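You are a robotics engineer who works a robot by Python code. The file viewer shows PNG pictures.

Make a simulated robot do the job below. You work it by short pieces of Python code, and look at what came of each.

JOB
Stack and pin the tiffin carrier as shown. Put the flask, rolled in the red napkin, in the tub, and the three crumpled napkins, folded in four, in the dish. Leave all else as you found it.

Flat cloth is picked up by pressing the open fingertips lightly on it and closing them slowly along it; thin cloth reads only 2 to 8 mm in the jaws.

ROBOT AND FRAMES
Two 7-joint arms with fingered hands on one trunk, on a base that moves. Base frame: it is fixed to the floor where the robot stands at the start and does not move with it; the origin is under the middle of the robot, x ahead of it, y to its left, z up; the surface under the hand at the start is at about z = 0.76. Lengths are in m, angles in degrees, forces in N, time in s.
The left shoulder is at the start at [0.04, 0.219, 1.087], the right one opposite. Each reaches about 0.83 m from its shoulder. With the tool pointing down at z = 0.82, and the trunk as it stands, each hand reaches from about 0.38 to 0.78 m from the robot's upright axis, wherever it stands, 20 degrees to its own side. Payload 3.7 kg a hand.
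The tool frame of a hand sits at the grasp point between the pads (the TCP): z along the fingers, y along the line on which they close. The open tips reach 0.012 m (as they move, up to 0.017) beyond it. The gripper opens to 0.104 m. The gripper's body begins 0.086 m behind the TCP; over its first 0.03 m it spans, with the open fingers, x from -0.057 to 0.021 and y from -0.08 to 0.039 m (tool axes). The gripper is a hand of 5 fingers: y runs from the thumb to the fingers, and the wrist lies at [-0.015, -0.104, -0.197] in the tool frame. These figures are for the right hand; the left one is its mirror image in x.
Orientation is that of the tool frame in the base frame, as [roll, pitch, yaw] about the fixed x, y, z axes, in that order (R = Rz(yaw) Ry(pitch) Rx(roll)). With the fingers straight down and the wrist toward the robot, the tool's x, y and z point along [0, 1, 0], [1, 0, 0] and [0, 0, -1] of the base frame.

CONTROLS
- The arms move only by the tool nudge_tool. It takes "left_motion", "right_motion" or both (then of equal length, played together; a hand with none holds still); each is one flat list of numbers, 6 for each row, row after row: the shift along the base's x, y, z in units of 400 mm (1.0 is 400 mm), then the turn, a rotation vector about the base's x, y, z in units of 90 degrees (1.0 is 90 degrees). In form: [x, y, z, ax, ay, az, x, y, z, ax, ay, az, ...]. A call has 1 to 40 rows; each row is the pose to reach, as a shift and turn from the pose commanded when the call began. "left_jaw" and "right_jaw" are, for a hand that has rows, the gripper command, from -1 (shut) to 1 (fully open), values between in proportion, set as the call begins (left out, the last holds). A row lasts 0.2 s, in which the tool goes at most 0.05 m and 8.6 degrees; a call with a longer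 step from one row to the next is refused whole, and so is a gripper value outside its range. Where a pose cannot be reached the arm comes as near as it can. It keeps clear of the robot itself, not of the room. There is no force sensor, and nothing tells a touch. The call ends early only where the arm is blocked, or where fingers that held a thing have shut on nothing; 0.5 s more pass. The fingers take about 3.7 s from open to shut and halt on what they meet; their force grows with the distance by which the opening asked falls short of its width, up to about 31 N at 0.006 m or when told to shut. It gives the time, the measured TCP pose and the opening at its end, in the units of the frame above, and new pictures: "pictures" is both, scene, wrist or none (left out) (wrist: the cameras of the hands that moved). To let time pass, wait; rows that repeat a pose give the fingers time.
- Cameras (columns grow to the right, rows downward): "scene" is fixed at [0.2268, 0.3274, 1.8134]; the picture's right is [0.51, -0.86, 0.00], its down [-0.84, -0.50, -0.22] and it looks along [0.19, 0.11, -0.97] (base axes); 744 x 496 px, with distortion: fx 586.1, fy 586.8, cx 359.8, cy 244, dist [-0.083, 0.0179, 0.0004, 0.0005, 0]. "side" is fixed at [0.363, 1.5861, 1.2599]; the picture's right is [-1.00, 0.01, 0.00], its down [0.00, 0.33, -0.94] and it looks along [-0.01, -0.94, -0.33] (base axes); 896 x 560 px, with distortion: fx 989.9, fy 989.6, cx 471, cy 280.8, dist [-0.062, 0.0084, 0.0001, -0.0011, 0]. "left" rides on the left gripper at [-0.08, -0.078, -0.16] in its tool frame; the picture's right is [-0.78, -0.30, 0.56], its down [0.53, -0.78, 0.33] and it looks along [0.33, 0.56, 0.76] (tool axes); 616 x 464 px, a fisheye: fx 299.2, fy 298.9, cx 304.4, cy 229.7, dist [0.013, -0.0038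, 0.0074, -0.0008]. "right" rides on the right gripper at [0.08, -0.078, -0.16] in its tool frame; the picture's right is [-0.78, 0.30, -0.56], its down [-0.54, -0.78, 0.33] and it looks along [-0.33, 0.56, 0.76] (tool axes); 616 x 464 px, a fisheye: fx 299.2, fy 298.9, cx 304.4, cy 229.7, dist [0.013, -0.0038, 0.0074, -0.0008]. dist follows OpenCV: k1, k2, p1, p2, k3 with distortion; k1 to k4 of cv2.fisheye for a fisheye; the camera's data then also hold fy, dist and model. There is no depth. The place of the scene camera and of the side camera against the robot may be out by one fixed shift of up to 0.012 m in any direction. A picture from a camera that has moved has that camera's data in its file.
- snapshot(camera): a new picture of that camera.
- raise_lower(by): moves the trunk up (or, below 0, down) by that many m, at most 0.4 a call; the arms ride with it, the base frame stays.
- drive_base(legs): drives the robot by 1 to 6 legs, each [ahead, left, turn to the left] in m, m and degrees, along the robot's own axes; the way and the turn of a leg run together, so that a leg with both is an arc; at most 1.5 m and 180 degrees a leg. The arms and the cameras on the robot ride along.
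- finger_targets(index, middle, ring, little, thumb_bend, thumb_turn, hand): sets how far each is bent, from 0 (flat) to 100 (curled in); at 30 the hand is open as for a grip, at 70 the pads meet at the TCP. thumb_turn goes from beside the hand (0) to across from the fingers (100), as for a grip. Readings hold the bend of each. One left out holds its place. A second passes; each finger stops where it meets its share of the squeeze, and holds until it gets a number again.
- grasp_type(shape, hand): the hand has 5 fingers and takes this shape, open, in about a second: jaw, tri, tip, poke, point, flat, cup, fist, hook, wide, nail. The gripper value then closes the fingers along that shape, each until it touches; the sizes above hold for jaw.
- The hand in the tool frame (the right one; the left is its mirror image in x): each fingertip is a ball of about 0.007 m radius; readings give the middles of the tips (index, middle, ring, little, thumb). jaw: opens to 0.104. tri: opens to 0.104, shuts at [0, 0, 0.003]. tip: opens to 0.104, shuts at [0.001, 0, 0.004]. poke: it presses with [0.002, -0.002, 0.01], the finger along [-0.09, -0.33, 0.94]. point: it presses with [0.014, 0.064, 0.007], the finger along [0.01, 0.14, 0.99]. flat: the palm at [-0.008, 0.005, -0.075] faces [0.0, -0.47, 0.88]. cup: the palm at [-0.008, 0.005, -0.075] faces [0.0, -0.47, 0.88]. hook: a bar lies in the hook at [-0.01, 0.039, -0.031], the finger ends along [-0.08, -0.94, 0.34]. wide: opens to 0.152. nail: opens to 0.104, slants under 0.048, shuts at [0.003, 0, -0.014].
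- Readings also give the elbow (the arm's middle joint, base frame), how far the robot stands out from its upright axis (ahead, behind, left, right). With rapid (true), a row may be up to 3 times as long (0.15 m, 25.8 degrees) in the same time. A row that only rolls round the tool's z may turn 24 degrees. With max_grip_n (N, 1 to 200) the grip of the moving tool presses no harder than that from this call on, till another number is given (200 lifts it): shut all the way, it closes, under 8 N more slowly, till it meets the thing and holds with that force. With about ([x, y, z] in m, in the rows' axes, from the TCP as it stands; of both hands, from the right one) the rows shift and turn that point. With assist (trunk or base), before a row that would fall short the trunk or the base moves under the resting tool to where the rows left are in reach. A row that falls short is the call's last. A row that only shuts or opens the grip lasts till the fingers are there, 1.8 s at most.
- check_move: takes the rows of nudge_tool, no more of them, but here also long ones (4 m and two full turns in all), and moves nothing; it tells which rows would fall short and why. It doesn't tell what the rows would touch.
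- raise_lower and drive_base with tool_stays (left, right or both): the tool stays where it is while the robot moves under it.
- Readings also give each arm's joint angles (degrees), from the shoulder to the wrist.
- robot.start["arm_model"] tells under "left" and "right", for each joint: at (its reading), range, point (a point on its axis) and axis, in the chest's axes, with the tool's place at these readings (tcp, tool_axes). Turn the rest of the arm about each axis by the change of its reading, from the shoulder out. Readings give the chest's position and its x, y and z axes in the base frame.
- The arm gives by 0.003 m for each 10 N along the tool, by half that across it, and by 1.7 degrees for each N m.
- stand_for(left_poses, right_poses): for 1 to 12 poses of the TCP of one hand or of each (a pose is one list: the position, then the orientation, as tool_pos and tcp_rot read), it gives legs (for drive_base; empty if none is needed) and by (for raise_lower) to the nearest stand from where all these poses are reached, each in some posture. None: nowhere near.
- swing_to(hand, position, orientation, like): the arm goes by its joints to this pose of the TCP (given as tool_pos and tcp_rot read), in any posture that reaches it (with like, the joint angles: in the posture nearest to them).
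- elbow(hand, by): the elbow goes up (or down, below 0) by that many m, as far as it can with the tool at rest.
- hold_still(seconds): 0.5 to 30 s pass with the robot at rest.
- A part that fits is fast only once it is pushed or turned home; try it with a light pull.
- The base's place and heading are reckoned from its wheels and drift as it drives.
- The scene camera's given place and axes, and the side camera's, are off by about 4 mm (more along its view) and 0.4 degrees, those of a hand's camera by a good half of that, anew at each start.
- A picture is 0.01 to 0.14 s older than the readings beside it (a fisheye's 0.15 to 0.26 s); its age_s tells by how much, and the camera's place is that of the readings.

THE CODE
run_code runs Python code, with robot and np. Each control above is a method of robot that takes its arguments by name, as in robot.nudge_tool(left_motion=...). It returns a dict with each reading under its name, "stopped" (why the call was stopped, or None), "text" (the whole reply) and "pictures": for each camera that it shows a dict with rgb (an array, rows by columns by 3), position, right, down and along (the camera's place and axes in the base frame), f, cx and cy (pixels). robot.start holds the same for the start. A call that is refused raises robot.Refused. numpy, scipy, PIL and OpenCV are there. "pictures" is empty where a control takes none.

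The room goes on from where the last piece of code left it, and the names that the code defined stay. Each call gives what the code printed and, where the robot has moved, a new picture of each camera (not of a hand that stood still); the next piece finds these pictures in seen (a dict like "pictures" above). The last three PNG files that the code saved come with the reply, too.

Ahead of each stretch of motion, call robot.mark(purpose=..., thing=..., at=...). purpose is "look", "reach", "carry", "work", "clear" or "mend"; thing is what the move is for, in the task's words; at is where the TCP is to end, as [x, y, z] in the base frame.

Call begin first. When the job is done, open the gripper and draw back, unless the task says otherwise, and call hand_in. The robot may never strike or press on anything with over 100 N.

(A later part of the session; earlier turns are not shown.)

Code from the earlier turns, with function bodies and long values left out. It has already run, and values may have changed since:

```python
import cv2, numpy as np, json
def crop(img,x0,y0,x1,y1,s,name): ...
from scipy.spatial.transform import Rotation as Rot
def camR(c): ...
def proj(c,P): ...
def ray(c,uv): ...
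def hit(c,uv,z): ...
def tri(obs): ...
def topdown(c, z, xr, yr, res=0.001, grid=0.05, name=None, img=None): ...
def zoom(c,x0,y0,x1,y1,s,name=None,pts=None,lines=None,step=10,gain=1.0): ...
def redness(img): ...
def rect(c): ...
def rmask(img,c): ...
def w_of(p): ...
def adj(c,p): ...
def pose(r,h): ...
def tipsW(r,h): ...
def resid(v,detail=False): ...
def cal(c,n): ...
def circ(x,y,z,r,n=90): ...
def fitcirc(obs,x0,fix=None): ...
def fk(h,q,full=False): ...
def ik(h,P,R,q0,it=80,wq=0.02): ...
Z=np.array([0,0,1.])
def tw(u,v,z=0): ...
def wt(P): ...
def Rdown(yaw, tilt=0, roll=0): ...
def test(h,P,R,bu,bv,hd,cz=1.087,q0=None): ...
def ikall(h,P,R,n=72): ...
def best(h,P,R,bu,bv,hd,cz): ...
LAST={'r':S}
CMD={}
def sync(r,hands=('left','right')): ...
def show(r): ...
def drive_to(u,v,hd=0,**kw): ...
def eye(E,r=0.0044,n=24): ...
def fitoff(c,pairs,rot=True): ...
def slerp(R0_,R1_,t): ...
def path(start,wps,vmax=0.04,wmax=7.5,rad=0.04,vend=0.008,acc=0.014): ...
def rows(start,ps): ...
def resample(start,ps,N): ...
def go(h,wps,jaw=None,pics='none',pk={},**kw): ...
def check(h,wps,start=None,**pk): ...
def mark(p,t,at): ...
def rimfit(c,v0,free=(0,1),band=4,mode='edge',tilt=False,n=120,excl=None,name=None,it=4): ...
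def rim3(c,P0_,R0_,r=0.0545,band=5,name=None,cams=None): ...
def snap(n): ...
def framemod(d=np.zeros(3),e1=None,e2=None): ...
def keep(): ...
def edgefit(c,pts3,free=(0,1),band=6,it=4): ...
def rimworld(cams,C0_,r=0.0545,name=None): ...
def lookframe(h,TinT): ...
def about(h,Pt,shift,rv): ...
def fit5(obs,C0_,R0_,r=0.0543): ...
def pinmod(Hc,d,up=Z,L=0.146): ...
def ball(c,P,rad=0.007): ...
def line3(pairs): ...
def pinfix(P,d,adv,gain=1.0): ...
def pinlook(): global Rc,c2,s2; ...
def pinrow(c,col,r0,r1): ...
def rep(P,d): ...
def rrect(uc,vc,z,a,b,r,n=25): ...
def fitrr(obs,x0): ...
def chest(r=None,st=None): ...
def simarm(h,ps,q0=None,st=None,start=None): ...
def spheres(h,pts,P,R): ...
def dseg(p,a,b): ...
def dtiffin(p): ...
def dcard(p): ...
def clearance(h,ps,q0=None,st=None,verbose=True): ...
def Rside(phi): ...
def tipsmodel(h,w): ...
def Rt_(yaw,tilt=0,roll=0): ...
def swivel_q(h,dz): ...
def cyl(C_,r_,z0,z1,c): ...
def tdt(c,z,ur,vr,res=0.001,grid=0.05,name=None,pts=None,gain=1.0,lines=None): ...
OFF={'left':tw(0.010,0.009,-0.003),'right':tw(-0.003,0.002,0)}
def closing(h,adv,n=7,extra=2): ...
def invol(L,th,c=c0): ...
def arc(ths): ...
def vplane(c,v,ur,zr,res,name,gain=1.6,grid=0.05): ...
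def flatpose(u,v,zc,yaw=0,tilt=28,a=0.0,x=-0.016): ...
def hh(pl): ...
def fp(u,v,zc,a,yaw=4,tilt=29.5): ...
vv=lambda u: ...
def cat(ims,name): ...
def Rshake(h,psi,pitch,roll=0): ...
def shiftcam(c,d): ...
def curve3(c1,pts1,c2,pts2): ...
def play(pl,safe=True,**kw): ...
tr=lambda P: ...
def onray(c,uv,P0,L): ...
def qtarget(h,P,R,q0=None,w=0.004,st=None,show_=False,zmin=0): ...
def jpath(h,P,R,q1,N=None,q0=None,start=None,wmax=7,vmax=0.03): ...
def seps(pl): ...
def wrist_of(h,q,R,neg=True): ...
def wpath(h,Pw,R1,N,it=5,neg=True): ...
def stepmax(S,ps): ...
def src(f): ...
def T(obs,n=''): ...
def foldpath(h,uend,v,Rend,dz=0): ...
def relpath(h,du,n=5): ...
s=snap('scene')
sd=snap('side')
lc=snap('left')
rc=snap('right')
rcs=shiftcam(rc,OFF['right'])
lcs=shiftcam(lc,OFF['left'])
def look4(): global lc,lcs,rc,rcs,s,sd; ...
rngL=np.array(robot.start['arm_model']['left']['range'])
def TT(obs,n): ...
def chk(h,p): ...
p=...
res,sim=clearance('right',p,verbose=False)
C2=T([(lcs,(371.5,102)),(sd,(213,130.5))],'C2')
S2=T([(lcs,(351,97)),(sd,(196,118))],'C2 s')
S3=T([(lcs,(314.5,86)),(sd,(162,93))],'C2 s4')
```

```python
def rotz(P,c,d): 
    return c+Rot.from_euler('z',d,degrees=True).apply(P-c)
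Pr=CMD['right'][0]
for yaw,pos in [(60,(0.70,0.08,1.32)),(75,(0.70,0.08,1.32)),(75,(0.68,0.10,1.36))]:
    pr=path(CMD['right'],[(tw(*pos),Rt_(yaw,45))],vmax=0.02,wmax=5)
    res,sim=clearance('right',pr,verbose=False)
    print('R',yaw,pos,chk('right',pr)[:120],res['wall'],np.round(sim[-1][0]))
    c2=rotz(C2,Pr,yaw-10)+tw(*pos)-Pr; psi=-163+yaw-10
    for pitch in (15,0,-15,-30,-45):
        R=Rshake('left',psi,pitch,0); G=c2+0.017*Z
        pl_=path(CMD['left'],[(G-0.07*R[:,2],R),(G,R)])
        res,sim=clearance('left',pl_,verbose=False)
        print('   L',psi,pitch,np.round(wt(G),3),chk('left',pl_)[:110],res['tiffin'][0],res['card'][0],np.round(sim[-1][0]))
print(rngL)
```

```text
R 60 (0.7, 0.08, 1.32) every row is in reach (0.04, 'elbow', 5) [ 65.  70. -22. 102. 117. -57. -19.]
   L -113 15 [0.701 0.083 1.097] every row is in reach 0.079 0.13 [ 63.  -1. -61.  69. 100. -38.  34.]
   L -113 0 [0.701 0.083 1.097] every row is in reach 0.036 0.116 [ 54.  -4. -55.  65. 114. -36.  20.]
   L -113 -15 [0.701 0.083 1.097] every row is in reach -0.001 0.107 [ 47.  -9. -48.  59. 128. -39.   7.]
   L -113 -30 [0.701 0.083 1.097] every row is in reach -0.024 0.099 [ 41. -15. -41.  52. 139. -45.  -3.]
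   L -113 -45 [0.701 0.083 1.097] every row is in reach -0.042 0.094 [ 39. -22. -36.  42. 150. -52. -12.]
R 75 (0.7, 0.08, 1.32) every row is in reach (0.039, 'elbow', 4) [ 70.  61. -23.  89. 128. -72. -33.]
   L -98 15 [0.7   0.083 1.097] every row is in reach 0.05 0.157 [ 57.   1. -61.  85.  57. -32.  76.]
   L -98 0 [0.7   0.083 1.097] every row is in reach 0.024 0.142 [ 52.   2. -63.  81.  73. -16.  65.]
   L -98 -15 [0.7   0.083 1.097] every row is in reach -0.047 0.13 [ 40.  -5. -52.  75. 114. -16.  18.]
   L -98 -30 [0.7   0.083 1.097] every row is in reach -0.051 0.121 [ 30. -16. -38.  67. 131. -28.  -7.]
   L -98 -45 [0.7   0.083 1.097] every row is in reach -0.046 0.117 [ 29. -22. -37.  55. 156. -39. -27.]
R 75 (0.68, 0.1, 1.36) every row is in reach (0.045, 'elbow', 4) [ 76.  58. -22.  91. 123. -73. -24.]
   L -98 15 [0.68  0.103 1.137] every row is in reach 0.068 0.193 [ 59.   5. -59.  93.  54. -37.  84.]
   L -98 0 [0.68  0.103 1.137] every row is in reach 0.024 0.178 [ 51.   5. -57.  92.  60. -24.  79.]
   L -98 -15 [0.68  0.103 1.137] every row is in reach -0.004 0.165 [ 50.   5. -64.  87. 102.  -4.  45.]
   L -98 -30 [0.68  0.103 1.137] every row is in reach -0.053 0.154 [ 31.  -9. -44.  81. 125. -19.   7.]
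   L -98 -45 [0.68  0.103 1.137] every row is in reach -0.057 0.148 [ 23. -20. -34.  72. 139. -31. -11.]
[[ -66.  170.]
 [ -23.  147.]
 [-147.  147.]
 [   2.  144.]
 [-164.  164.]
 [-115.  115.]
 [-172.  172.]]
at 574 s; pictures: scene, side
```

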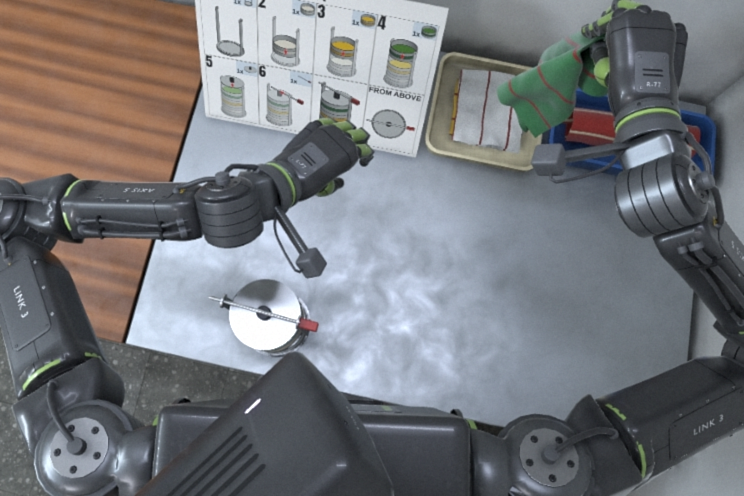

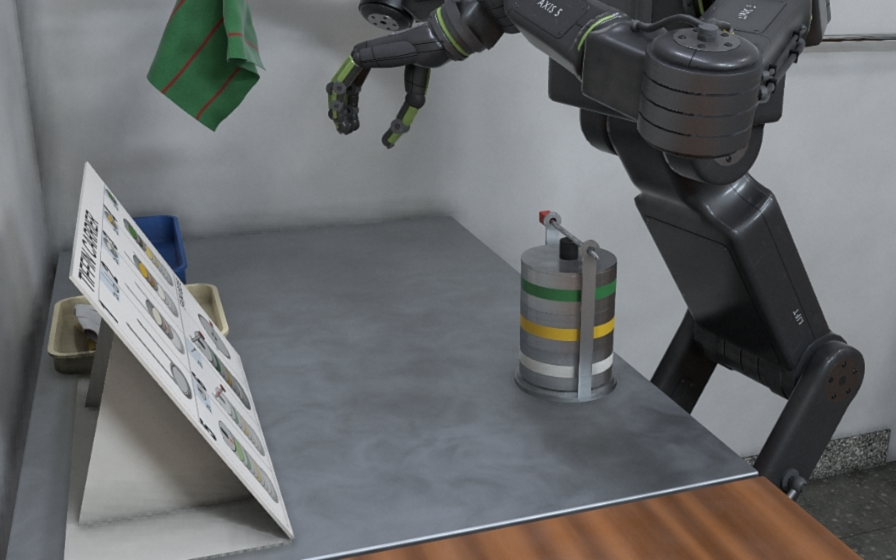

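```python
for yaw,pos in [(60,(0.68,0.10,1.42)),(60,(0.68,0.10,1.50)),(50,(0.68,0.12,1.50)),(70,(0.64,0.12,1.50)),(60,(0.62,0.10,1.50))]:
    pr=path(CMD['right'],[(tw(*pos),Rt_(yaw,45))],vmax=0.02,wmax=5)
    res,sim=clearance('right',pr,verbose=False)
    print('R',yaw,pos,chk('right',pr)[:120],res['wall'],np.round(sim[-1][0]))
    c2=rotz(C2,Pr,yaw-10)+tw(*pos)-Pr; psi=-163+yaw-10
    for pitch in (-10,-25,-40):
        R=Rshake('left',psi,pitch,0); G=c2+0.017*Z
        pl_=path(CMD['left'],[(G-0.07*R[:,2]+tw(0,0.03,0.02),R),(G,R)])
        res,sim=clearance('left',pl_,verbose=False)
        print('   L',psi,pitch,np.round(wt(G),3),chk('left',pl_)[:110],res['tiffin'],res['card'][0],np.round(sim[-1][0]),np.round(wt(sim[-1][1]),2))
```

```text
R 60 (0.68, 0.1, 1.42) every row is in reach (0.057, 'elbow', 2) [ 88.  57. -24.  95. 106. -73.  -4.]
Traceback (most recent call last):
  File "code275", line 11, in <module>
    print('   L',psi,pitch,np.round(wt(G),3),chk('left',pl_)[:110],res['tiffin'],res['card'][0],np.round(sim[-1][0]),np.round(wt(sim[-1][1]),2))
                                                                                                                              ~~^^^^^^^^^^^^
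  File "code10", line 30, in wt
    def wt(P): P=np.asarray(P); return np.stack([P@U,P@V,P[...,2]],-1)
                                                 ~^~
ValueError: matmul: Input operand 0 does not have enough dimensions (has 0, gufunc core with signature (n?,k),(k,m?)->(n?,m?) requires 1)
at 574 s; pictures: scene, side
```

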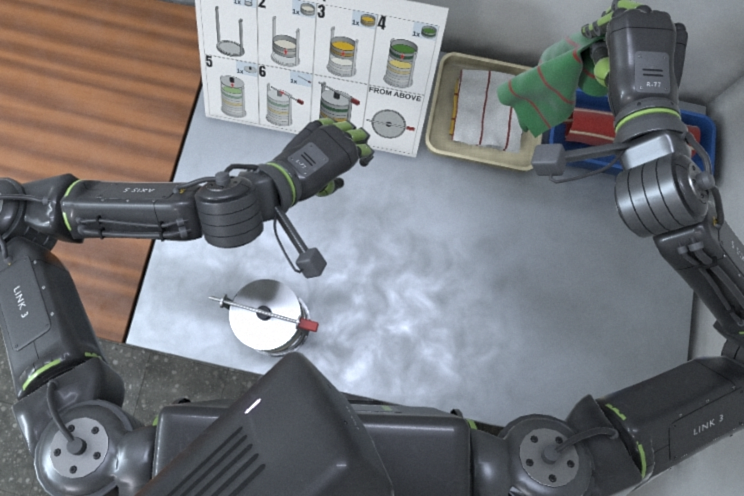

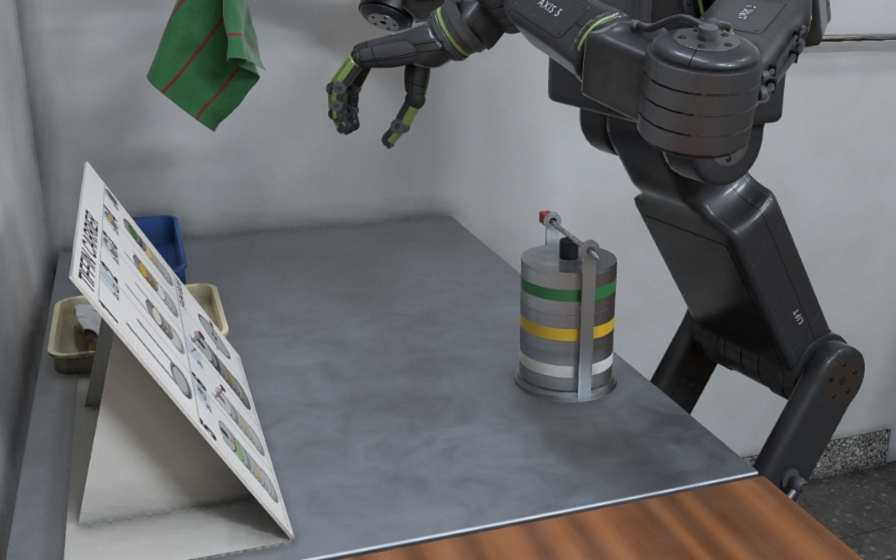

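```python
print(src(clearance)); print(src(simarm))
for yaw,pos in [(60,(0.68,0.10,1.42)),(60,(0.68,0.10,1.50)),(50,(0.68,0.12,1.50)),(70,(0.64,0.12,1.50)),(60,(0.62,0.10,1.50))]:
    pr=path(CMD['right'],[(tw(*pos),Rt_(yaw,45))],vmax=0.02,wmax=5)
    res,sim=clearance('right',pr,verbose=False)
    print('R',yaw,pos,chk('right',pr)[:120],res['wall'],np.round(sim[-1][0]))
    c2=rotz(C2,Pr,yaw-10)+tw(*pos)-Pr; psi=-163+yaw-10
    for pitch in (-10,-25,-40):
        R=Rshake('left',psi,pitch,0); G=c2+0.017*Z
        pl_=path(CMD['left'],[(G-0.07*R[:,2]+tw(0,0.03,0.02),R),(G,R)])
        res,sim=clearance('left',pl_,verbose=False)
        print('   L',psi,pitch,np.round(wt(G),3),chk('left',pl_)[:110],res['tiffin'],res['card'][0],np.round(sim[-1][0]),np.round(wt(sim[-1][2][3]),2))
```

```text
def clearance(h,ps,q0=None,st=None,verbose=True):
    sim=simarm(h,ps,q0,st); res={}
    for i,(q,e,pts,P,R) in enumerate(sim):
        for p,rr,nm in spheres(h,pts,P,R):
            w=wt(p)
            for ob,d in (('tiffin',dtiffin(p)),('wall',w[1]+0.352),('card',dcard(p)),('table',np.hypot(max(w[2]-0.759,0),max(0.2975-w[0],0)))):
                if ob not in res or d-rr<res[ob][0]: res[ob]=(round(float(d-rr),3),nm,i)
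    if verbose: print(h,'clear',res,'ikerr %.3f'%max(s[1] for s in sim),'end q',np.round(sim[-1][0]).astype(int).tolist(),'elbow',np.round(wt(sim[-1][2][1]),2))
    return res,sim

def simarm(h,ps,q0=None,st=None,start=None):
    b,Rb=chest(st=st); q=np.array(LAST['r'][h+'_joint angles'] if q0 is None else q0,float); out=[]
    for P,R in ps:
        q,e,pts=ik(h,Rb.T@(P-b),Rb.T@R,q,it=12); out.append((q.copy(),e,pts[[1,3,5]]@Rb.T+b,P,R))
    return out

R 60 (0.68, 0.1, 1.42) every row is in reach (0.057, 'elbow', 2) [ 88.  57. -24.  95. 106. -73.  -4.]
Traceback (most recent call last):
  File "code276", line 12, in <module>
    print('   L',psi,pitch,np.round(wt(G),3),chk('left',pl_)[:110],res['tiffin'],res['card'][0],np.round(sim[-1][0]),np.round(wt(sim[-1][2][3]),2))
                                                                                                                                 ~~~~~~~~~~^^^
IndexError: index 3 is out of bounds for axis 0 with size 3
at 574 s; pictures: scene, side
```

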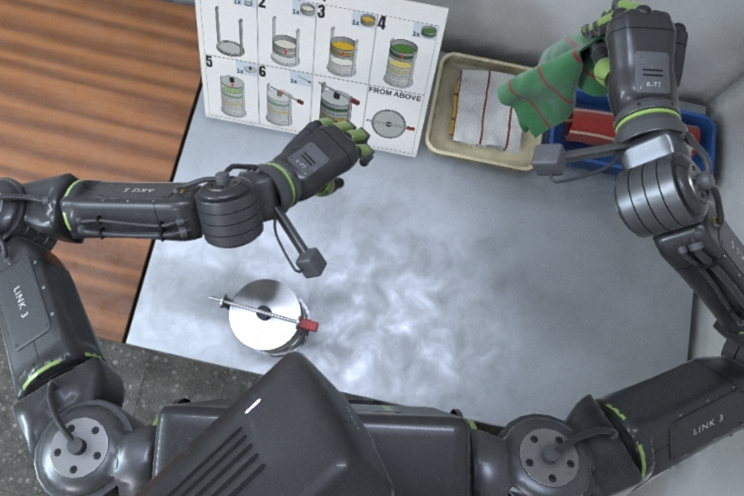

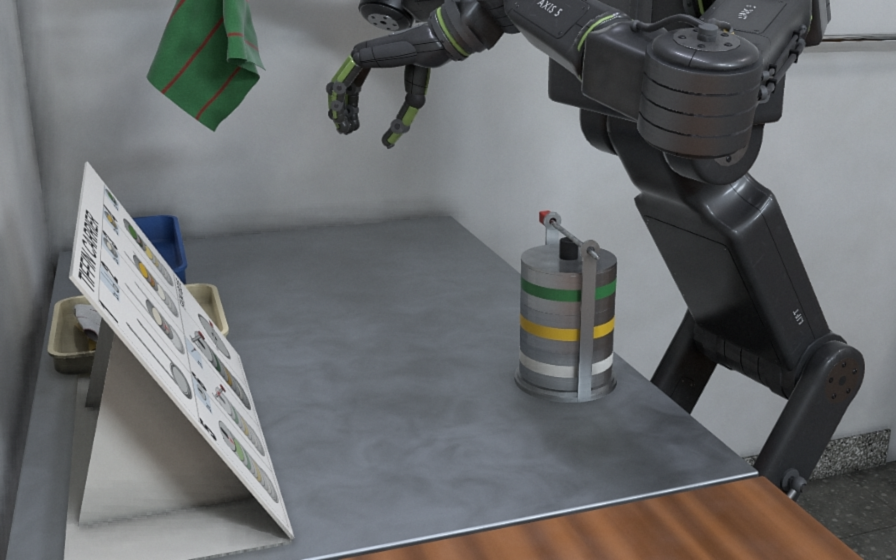

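```python
for yaw,pos in [(60,(0.68,0.10,1.42)),(60,(0.68,0.10,1.50)),(50,(0.68,0.12,1.50)),(70,(0.64,0.12,1.50)),(60,(0.62,0.10,1.50)),(60,(0.66,0.2,1.50))]:
    pr=path(CMD['right'],[(tw(*pos),Rt_(yaw,45))],vmax=0.02,wmax=5)
    res,sim=clearance('right',pr,verbose=False)
    print('R',yaw,pos,chk('right',pr)[:120],res['wall'],np.round(sim[-1][0]))
    c2=rotz(C2,Pr,yaw-10)+tw(*pos)-Pr; psi=-163+yaw-10
    for pitch in (-10,-25,-40):
        R=Rshake('left',psi,pitch,0); G=c2+0.017*Z
        pl_=path(CMD['left'],[(G-0.07*R[:,2]+tw(0,0.03,0.02),R),(G,R)])
        res,sim=clearance('left',pl_,verbose=False)
        print('   L',psi,pitch,np.round(wt(G),3),chk('left',pl_)[:110],res['tiffin'],res['card'][0],np.round(sim[-1][0]),np.round(wt(sim[-1][2][1]),2))
```

```text
R 60 (0.68, 0.1, 1.42) every row is in reach (0.057, 'elbow', 2) [ 88.  57. -24.  95. 106. -73.  -4.]
   L -113 -10 [0.681 0.103 1.197] every row is in reach (0.058, 'elbow', 17) 0.182 [ 58.   1. -54.  78. 116. -29.  36.] [0.46 0.52 1.05]
   L -113 -25 [0.681 0.103 1.197] every row is in reach (0.004, 'elbow', 17) 0.172 [ 48.  -5. -48.  76. 128. -29.  23.] [0.44 0.48 1.01]
   L -113 -40 [0.681 0.103 1.197] every row is in reach (-0.045, 'elbow', 16) 0.167 [ 39. -12. -42.  72. 138. -31.  11.] [0.41 0.44 0.98]
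R 60 (0.68, 0.1, 1.5) every row is in reach (0.063, 'elbow', 1) [104.  46. -26.  79. 100. -83.  -4.]
   L -113 -10 [0.681 0.103 1.277] every row is in reach (0.112, 'elbow', 15) 0.234 [ 68.   1. -54.  79. 111. -29.  51.] [0.49 0.52 1.1 ]
   L -113 -25 [0.681 0.103 1.277] every row is in reach (0.052, 'elbow', 15) 0.216 [ 58.  -3. -50.  79. 121. -23.  40.] [0.47 0.5  1.06]
   L -113 -40 [0.681 0.103 1.277] every row is in reach (-0.01, 'elbow', 17) 0.205 [ 48. -11. -44.  78. 131. -22.  27.] [0.44 0.45 1.02]
R 50 (0.68, 0.12, 1.5) every row is in reach (0.066, 'elbow', 0) [105.  46. -27.  88.  88. -82.   9.]
   L -123 -10 [0.682 0.123 1.277] every row is in reach (0.12, 'elbow', 17) 0.22 [ 69.  -1. -50.  69. 126. -44.  35.] [0.49 0.51 1.11]
   L -123 -25 [0.682 0.123 1.277] every row is in reach (0.074, 'elbow', 19) 0.186 [ 61.  -4. -47.  71. 134. -39.  31.] [0.48 0.49 1.07]
   L -123 -40 [0.682 0.123 1.277] every row is in reach (0.022, 'elbow', 17) 0.175 [ 52.  -9. -43.  72. 141. -35.  26.] [0.45 0.46 1.03]
R 70 (0.64, 0.12, 1.5) every row is in reach (0.06, 'elbow', 2) [104.  45. -24.  80. 108. -84.  -4.]
   L -103 -10 [0.641 0.123 1.277] every row is in reach (0.094, 'elbow', 17) 0.268 [ 63.   8. -55. 101.  61. -24. 100.] [0.47 0.56 1.08]
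   L -103 -25 [0.641 0.123 1.277] every row is in reach (0.083, 'elbow', 14) 0.253 [ 79.  14. -83. 101. 118.  18.  65.] [0.48 0.59 1.16]
   L -103 -40 [0.641 0.123 1.277] every row is in reach (-0.025, 'elbow', 17) 0.242 [ 47.  -1. -55.  97. 118.   2.  42.] [0.43 0.5  1.  ]
R 60 (0.62, 0.1, 1.5) every row is in reach (0.059, 'elbow', 2) [105.  50. -23.  90. 102. -85.   6.]
   L -113 -10 [0.621 0.103 1.277] every row is in reach (0.113, 'elbow', 13) 0.266 [ 69.   8. -62.  96.  95. -19.  74.] [0.48 0.56 1.11]
   L -113 -25 [0.621 0.103 1.277] every row is in reach (0.049, 'elbow', 15) 0.252 [ 60.   5. -60.  96. 111. -10.  57.] [0.47 0.54 1.06]
   L -113 -40 [0.621 0.103 1.277] every row is in reach (-0.032, 'elbow', 17) 0.243 [ 45.  -5. -51.  94. 124. -11.  37.] [0.43 0.48 1.  ]
R 60 (0.66, 0.2, 1.5) every row is in reach (0.068, 'elbow', 0) [104.  38. -29.  88.  90. -78.  10.]
   L -113 -10 [0.661 0.203 1.277] every row is in reach (0.137, 'elbow', 17) 0.245 [ 67.  18. -54.  92. 122. -30.  48.] [0.46 0.61 1.1 ]
   L -113 -25 [0.661 0.203 1.277] every row is in reach (0.085, 'elbow', 19) 0.228 [ 57.  14. -50.  93. 132. -24.  39.] [0.44 0.59 1.06]
   L -113 -40 [0.661 0.203 1.277] every row is in reach (0.018, 'elbow', 20) 0.218 [ 47.   7. -45.  93. 142. -21.  29.] [0.42 0.55 1.01]
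at 574 s; pictures: scene, side
```

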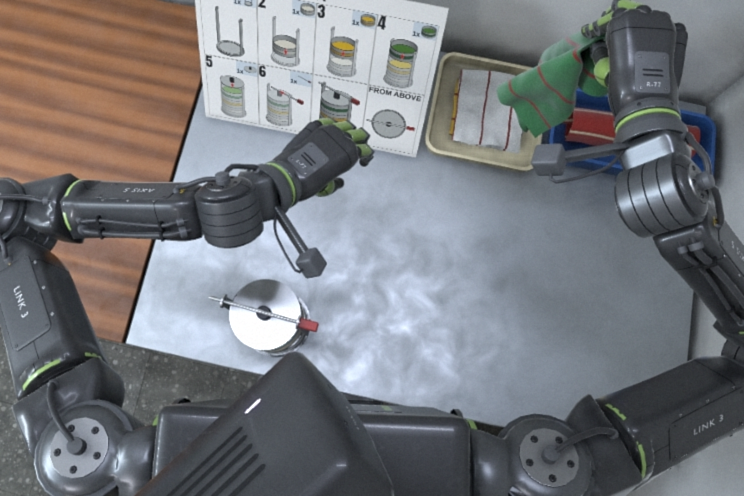

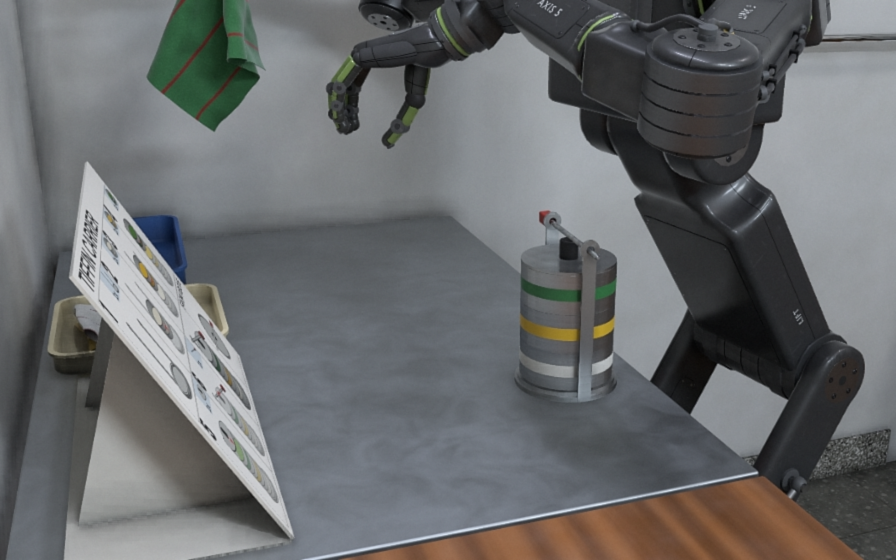

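```python
yaw,pos=55,(0.67,0.17,1.47)
pr=path(CMD['right'],[(tw(*pos),Rt_(yaw,45))],vmax=0.02,wmax=4,vend=0.004,acc=0.004)
c2=rotz(C2,Pr,yaw-10)+tw(*pos)-Pr; psi=-163+yaw-10
RgL=Rshake('left',psi,-22,0); G=c2+0.02*Z
pl_=path(CMD['left'],[(tw(0.66,0.31,1.14),slerp(CMD['left'][1],RgL,0.55)),(G-0.095*RgL[:,2],RgL)],vmax=0.02,wmax=6,vend=0.005,acc=0.005)
pl={'left':pl_,'right':pr}
print(len(pl_),len(pr),np.round(wt(G),3),hh(pl))
for h in pl: clearance(h,pl[h])
clearance('left',pl_+path(pl_[-1],[(G,RgL)]))
mark('reach','green napkin',G)
r=play(pl,jaw={'left':0.034/0.052-1})
look4()
cat([zoom(lc,130,40,460,370,3,gain=1.5,pts=[proj(lcs,c2)]),zoom(rc,90,240,350,464,3.4,gain=1.5,pts=[proj(rcs,c2)])],'a.png')
q=proj(s,c2); zoom(s,q[0]-80,q[1]-70,q[0]+80,q[1]+70,6,gain=1.5,pts=[q],name='b.png')
```

```text
20 15 [0.671 0.173 1.25 ] (0.211, 'tips', 'tips', 19)
left clear {'tiffin': (0.073, 'elbow', 19), 'wall': (0.616, 'knuckle', 19), 'card': (0.173, 'wrist', 19), 'table': (0.223, 'elbow', 19)} ikerr 0.000 end q [56, 11, -44, 71, 142, -48, 23] elbow [0.45 0.58 1.05]
right clear {'tiffin': (0.365, 'upper', 12), 'wall': (0.067, 'elbow', 0), 'card': (0.376, 'knuckle', 0), 'table': (0.345, 'elbow', 0)} ikerr 0.000 end q [99, 44, -28, 95, 89, -77, 12] elbow [ 0.53 -0.12  1.27]
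left clear {'tiffin': (0.07, 'elbow', 21), 'wall': (0.538, 'knuckle', 23), 'card': (0.173, 'wrist', 19), 'table': (0.223, 'elbow', 20)} ikerr 0.000 end q [58, 8, -51, 83, 137, -33, 30] elbow [0.46 0.56 1.06]
t=578.9 stopped=None base=[0.0923, 0.3099, 28.3] chest z=1.209
  left [0.5985, 0.4628, 1.2144] [-0.5, 68.2, -100.3] w=0.0319 jaw q [56, 10, -43, 71, 139, -49, 25] elbow(uvz) [0.45 0.57 1.05]
  right [0.5832, 0.3726, 1.4702] [135.0, -0.1, 163.5] w=0.0000 tri q [100, 45, -28, 95, 90, -77, 11] elbow(uvz) [ 0.53 -0.12  1.27]
at 579 s; pictures: scene, right, left, side, a.png, b.png
```

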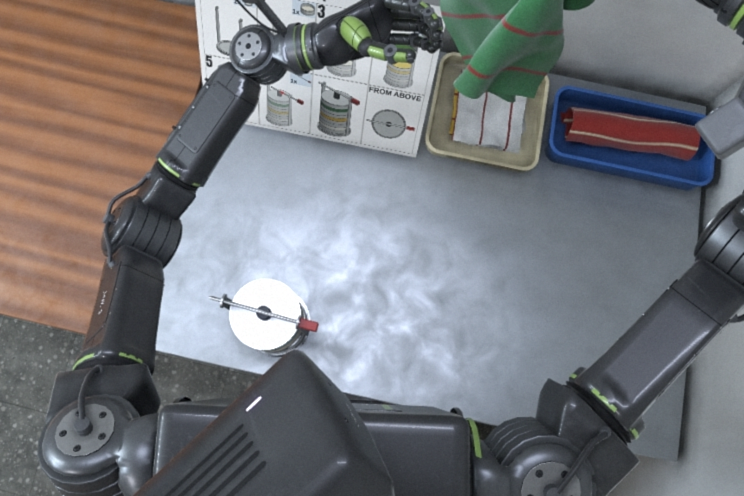

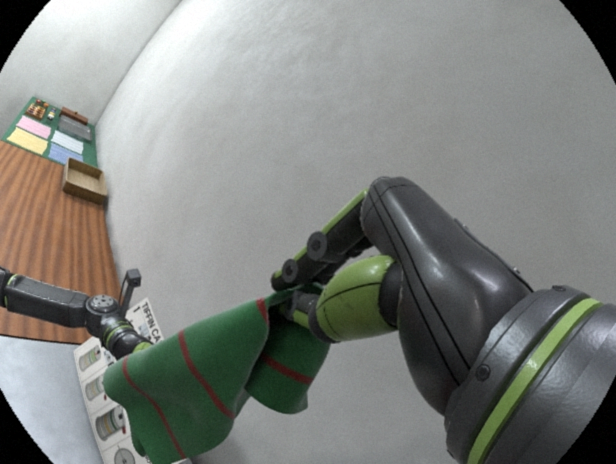

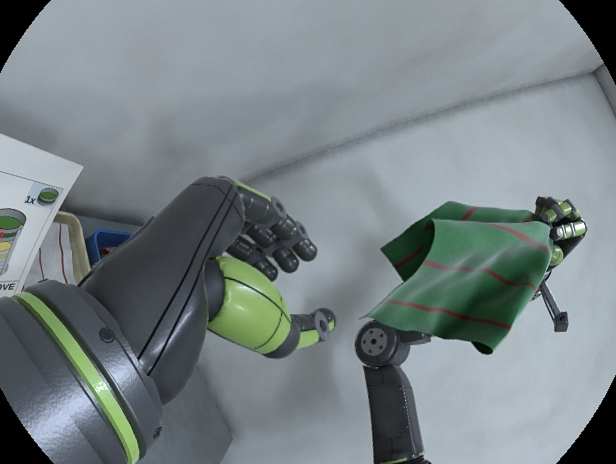

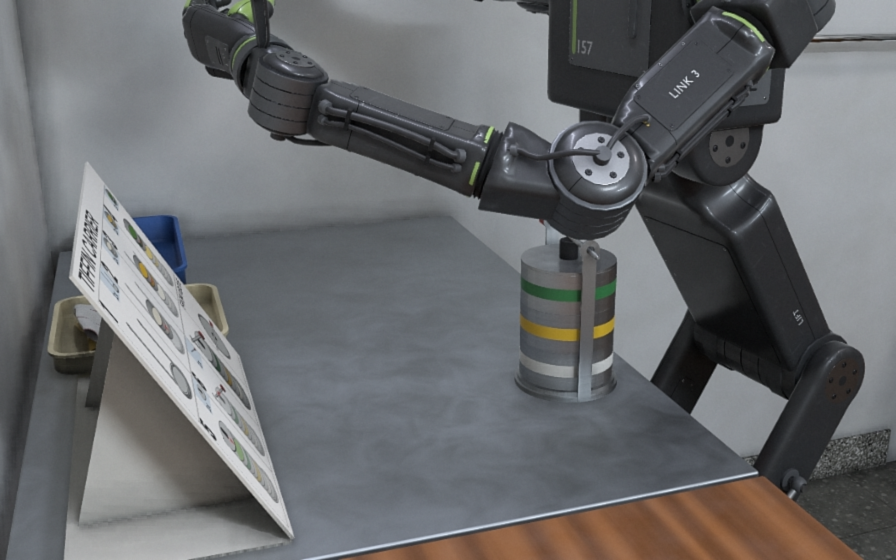

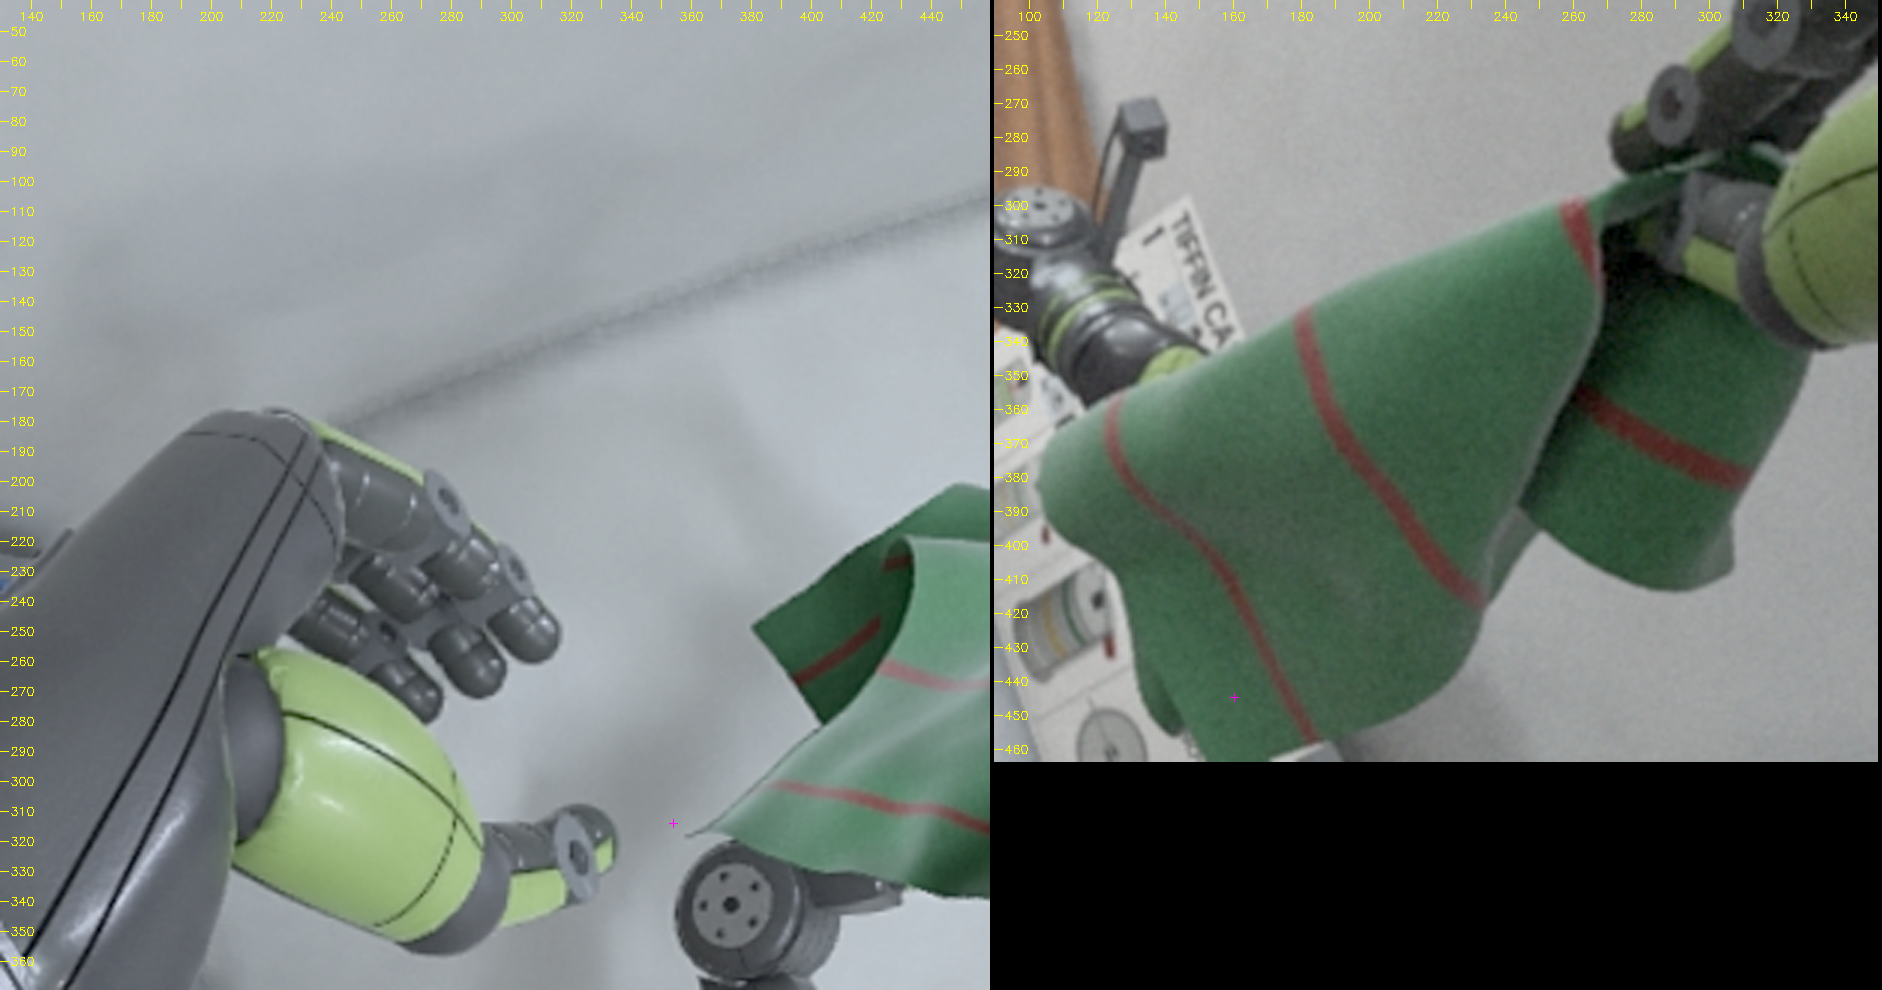

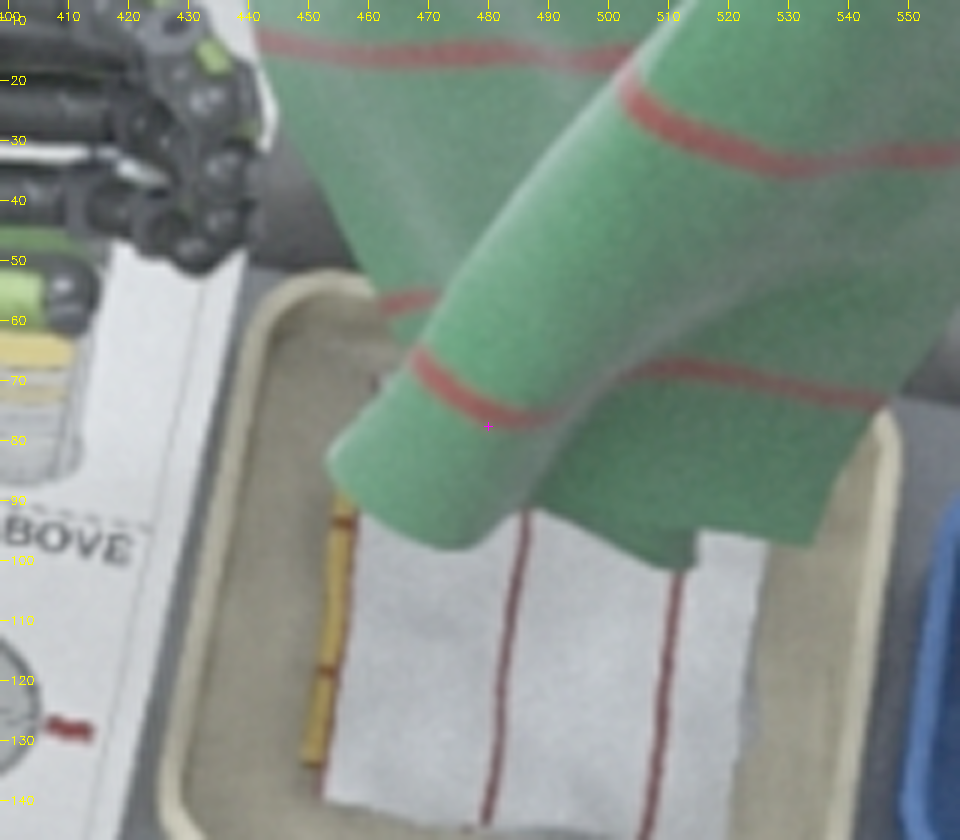

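```python
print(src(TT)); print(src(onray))
P,R=pose(LAST['r'],'left'); P=P+OFF['left']
tp=tipsW(LAST['r'],'left')+OFF['left']
cat([zoom(s,385,0,485,80,8,gain=1.5,pts=proj(s,tp)),zoom(lc,280,210,450,360,6,gain=1.5,pts=proj(lcs,tp))],'a.png')
a1=TT([(lcs,(386,301)),(s,(462,58))],'s1')
a2=TT([(lcs,(422,261)),(s,(442,13))],'s2')
print(np.linalg.norm(a1-a2) if a1 is not None else '')
print('pred c2 tool',np.round(R.T@(c2-P),4))
```

```text
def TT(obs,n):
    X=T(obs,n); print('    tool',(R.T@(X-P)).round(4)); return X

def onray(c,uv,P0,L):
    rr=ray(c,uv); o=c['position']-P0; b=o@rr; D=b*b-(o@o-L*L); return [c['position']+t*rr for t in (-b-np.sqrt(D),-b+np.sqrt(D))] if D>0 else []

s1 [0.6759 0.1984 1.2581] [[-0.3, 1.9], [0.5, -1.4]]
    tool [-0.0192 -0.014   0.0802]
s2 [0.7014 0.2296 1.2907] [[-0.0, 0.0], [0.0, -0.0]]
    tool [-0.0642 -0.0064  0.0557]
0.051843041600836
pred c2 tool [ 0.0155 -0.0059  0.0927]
at 579 s; pictures: a.png
```

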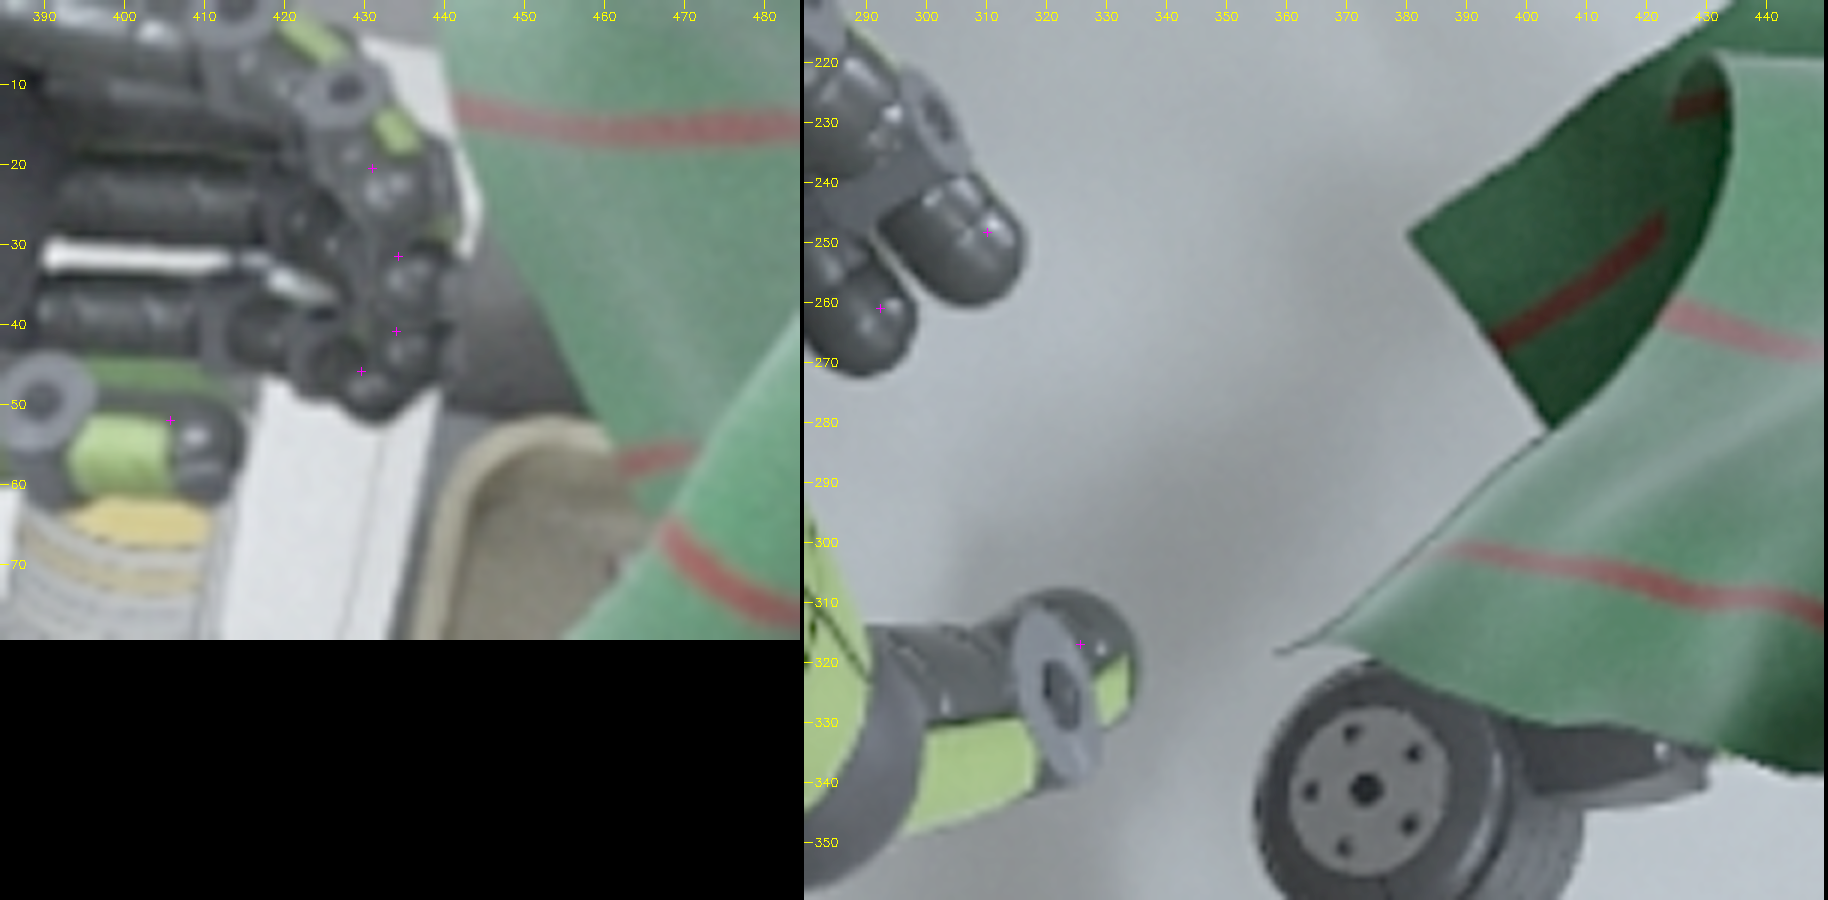

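```python
ds=np.array([2.5,3.0]); dl=np.array([-1.5,1.5])
a1=TT([(lcs,np.array((385.5,301))-dl),(s,np.array((461.5,58))-ds)],'s1')
a2=TT([(lcs,np.array((422,261))-dl),(s,np.array((441.5,12.5))-ds)],'s2')
print(np.linalg.norm(a1-a2))
for X in onray(lcs,np.array((358,319))-dl,a1,0.026): print('C2',np.round(R.T@(X-P),4),np.round(wt(X),4))
# edge 2 points on the flap: far fold
f2=TT([(lcs,np.array((490,354))-dl),(s,np.array((511,101))-ds)],'fold of edge2')
for uv in [(375,320),(400,330),(420,333)]:
    rr=ray(lcs,np.array(uv)-dl); o=lcs['position']
    for y in (-0.016,-0.012,-0.008):
        t=(y-(R.T@(o-P))[1])/(R.T@rr)[1]; print(uv,y,np.round(R.T@(o+t*rr-P),4),end=' | ')
    print()
```

```text
s1 [0.6779 0.2023 1.2589] [[-0.3, 1.5], [0.4, -1.2]]
    tool [-0.0216 -0.0141  0.0765]
s2 [0.7032 0.2333 1.2916] [[0.3, -1.1], [-0.1, 0.8]]
    tool [-0.0665 -0.0066  0.0521]
0.051676761837060554
fold of edge2 [0.5724 0.1626 1.3579] [[0.8, -7.6], [-4.8, 8.8]]
    tool [-0.0817 -0.0886  0.192 ]
(375, 320) -0.016 [ 0.0019 -0.016   0.1077] | (375, 320) -0.012 [ 0.0072 -0.012   0.1249] | (375, 320) -0.008 [ 0.0124 -0.008   0.142 ] | 
(400, 330) -0.016 [ 0.0127 -0.016   0.2284] | (400, 330) -0.012 [ 0.0186 -0.012   0.2533] | (400, 330) -0.008 [ 0.0245 -0.008   0.2782] | 
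(420, 333) -0.016 [ 0.014  -0.016   0.3599] | (420, 333) -0.012 [ 0.02   -0.012   0.3933] | (420, 333) -0.008 [ 0.026  -0.008   0.4266] |
at 579 s; pictures: none, as the robot has not moved
```

```python
from scipy.optimize import least_squares
M=np.array([rotz(X,Pr,yaw-10)+tw(*pos)-Pr for X in (C2,S2,S3)]); m0=M.mean(0)
uvL=np.array([(358,319),(385.5,301),(422,261)])-dl; uvS=np.array([(461.5,58),(441.5,12.5)])-ds
def res_(x):
    X=m0+x[:3]+Rot.from_rotvec(x[3:]).apply(M-m0)
    return np.r_[(proj(lcs,X)-uvL).ravel(),0.7*(proj(s,X[1:])-uvS).ravel(),x[3:]/0.1]
o=least_squares(res_,np.zeros(6)); X=m0+o.x[:3]+Rot.from_rotvec(o.x[3:]).apply(M-m0)
print(np.round(wt(o.x[:3]),4),np.round(np.degrees(o.x[3:]),1),np.round(o.fun,1))
print(np.round((X-P)@R,4)); print(np.round((M-P)@R,4))
```

```text
[-0.001   0.0071  0.006 ] [ 1.5  5.3 -0.6] [ 2.7 -0.7 -4.6  1.8  1.9 -1.2  0.9 -0.  -0.4  0.3  0.3  0.9 -0.1]
[[ 0.0079 -0.0129  0.0892]
 [-0.0183 -0.0127  0.0761]
 [-0.0676 -0.0072  0.0522]]
[[ 0.0155 -0.0059  0.0927]
 [-0.0105 -0.0078  0.0792]
 [-0.0598 -0.0062  0.0549]]
at 579 s; pictures: none, as the robot has not moved
```

```python
Pc,Rc_=CMD['left']
GL=Pc+Rc_@np.array([-0.011,-0.0145,0.092])
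lc_a=lcs
r=go('left',[(GL-0.045*Rc_[:,2],Rc_),(GL-0.028*Rc_[:,2],Rc_)],pk=dict(vmax=0.016,vend=0.004,rad=0.015))
look4()
P,R=pose(LAST['r'],'left'); P=P+OFF['left']
tp=tipsW(LAST['r'],'left')+OFF['left']
cat([zoom(s,420,10,520,110,8,gain=1.5,pts=np.r_[proj(s,X),proj(s,tp)]+ds),zoom(lc,280,190,430,350,6,gain=1.5,pts=proj(lcs,X)+dl)],'a.png')
```

```text
t=580.4 stopped=None base=[0.0923, 0.3099, 28.3] chest z=1.210
  left [0.5746, 0.41, 1.2487] [-0.8, 68.2, -100.6] w=0.0319 jaw q [57, 12, -48, 84, 136, -36, 32] elbow(uvz) [0.45 0.58 1.05]
  right [0.5832, 0.372, 1.4701] [135.0, -0.1, 163.4] w=0.0000 tri q [100, 45, -28, 95, 90, -77, 12] elbow(uvz) [ 0.53 -0.12  1.27]
at 581 s; pictures: scene, left, side, a.png
```

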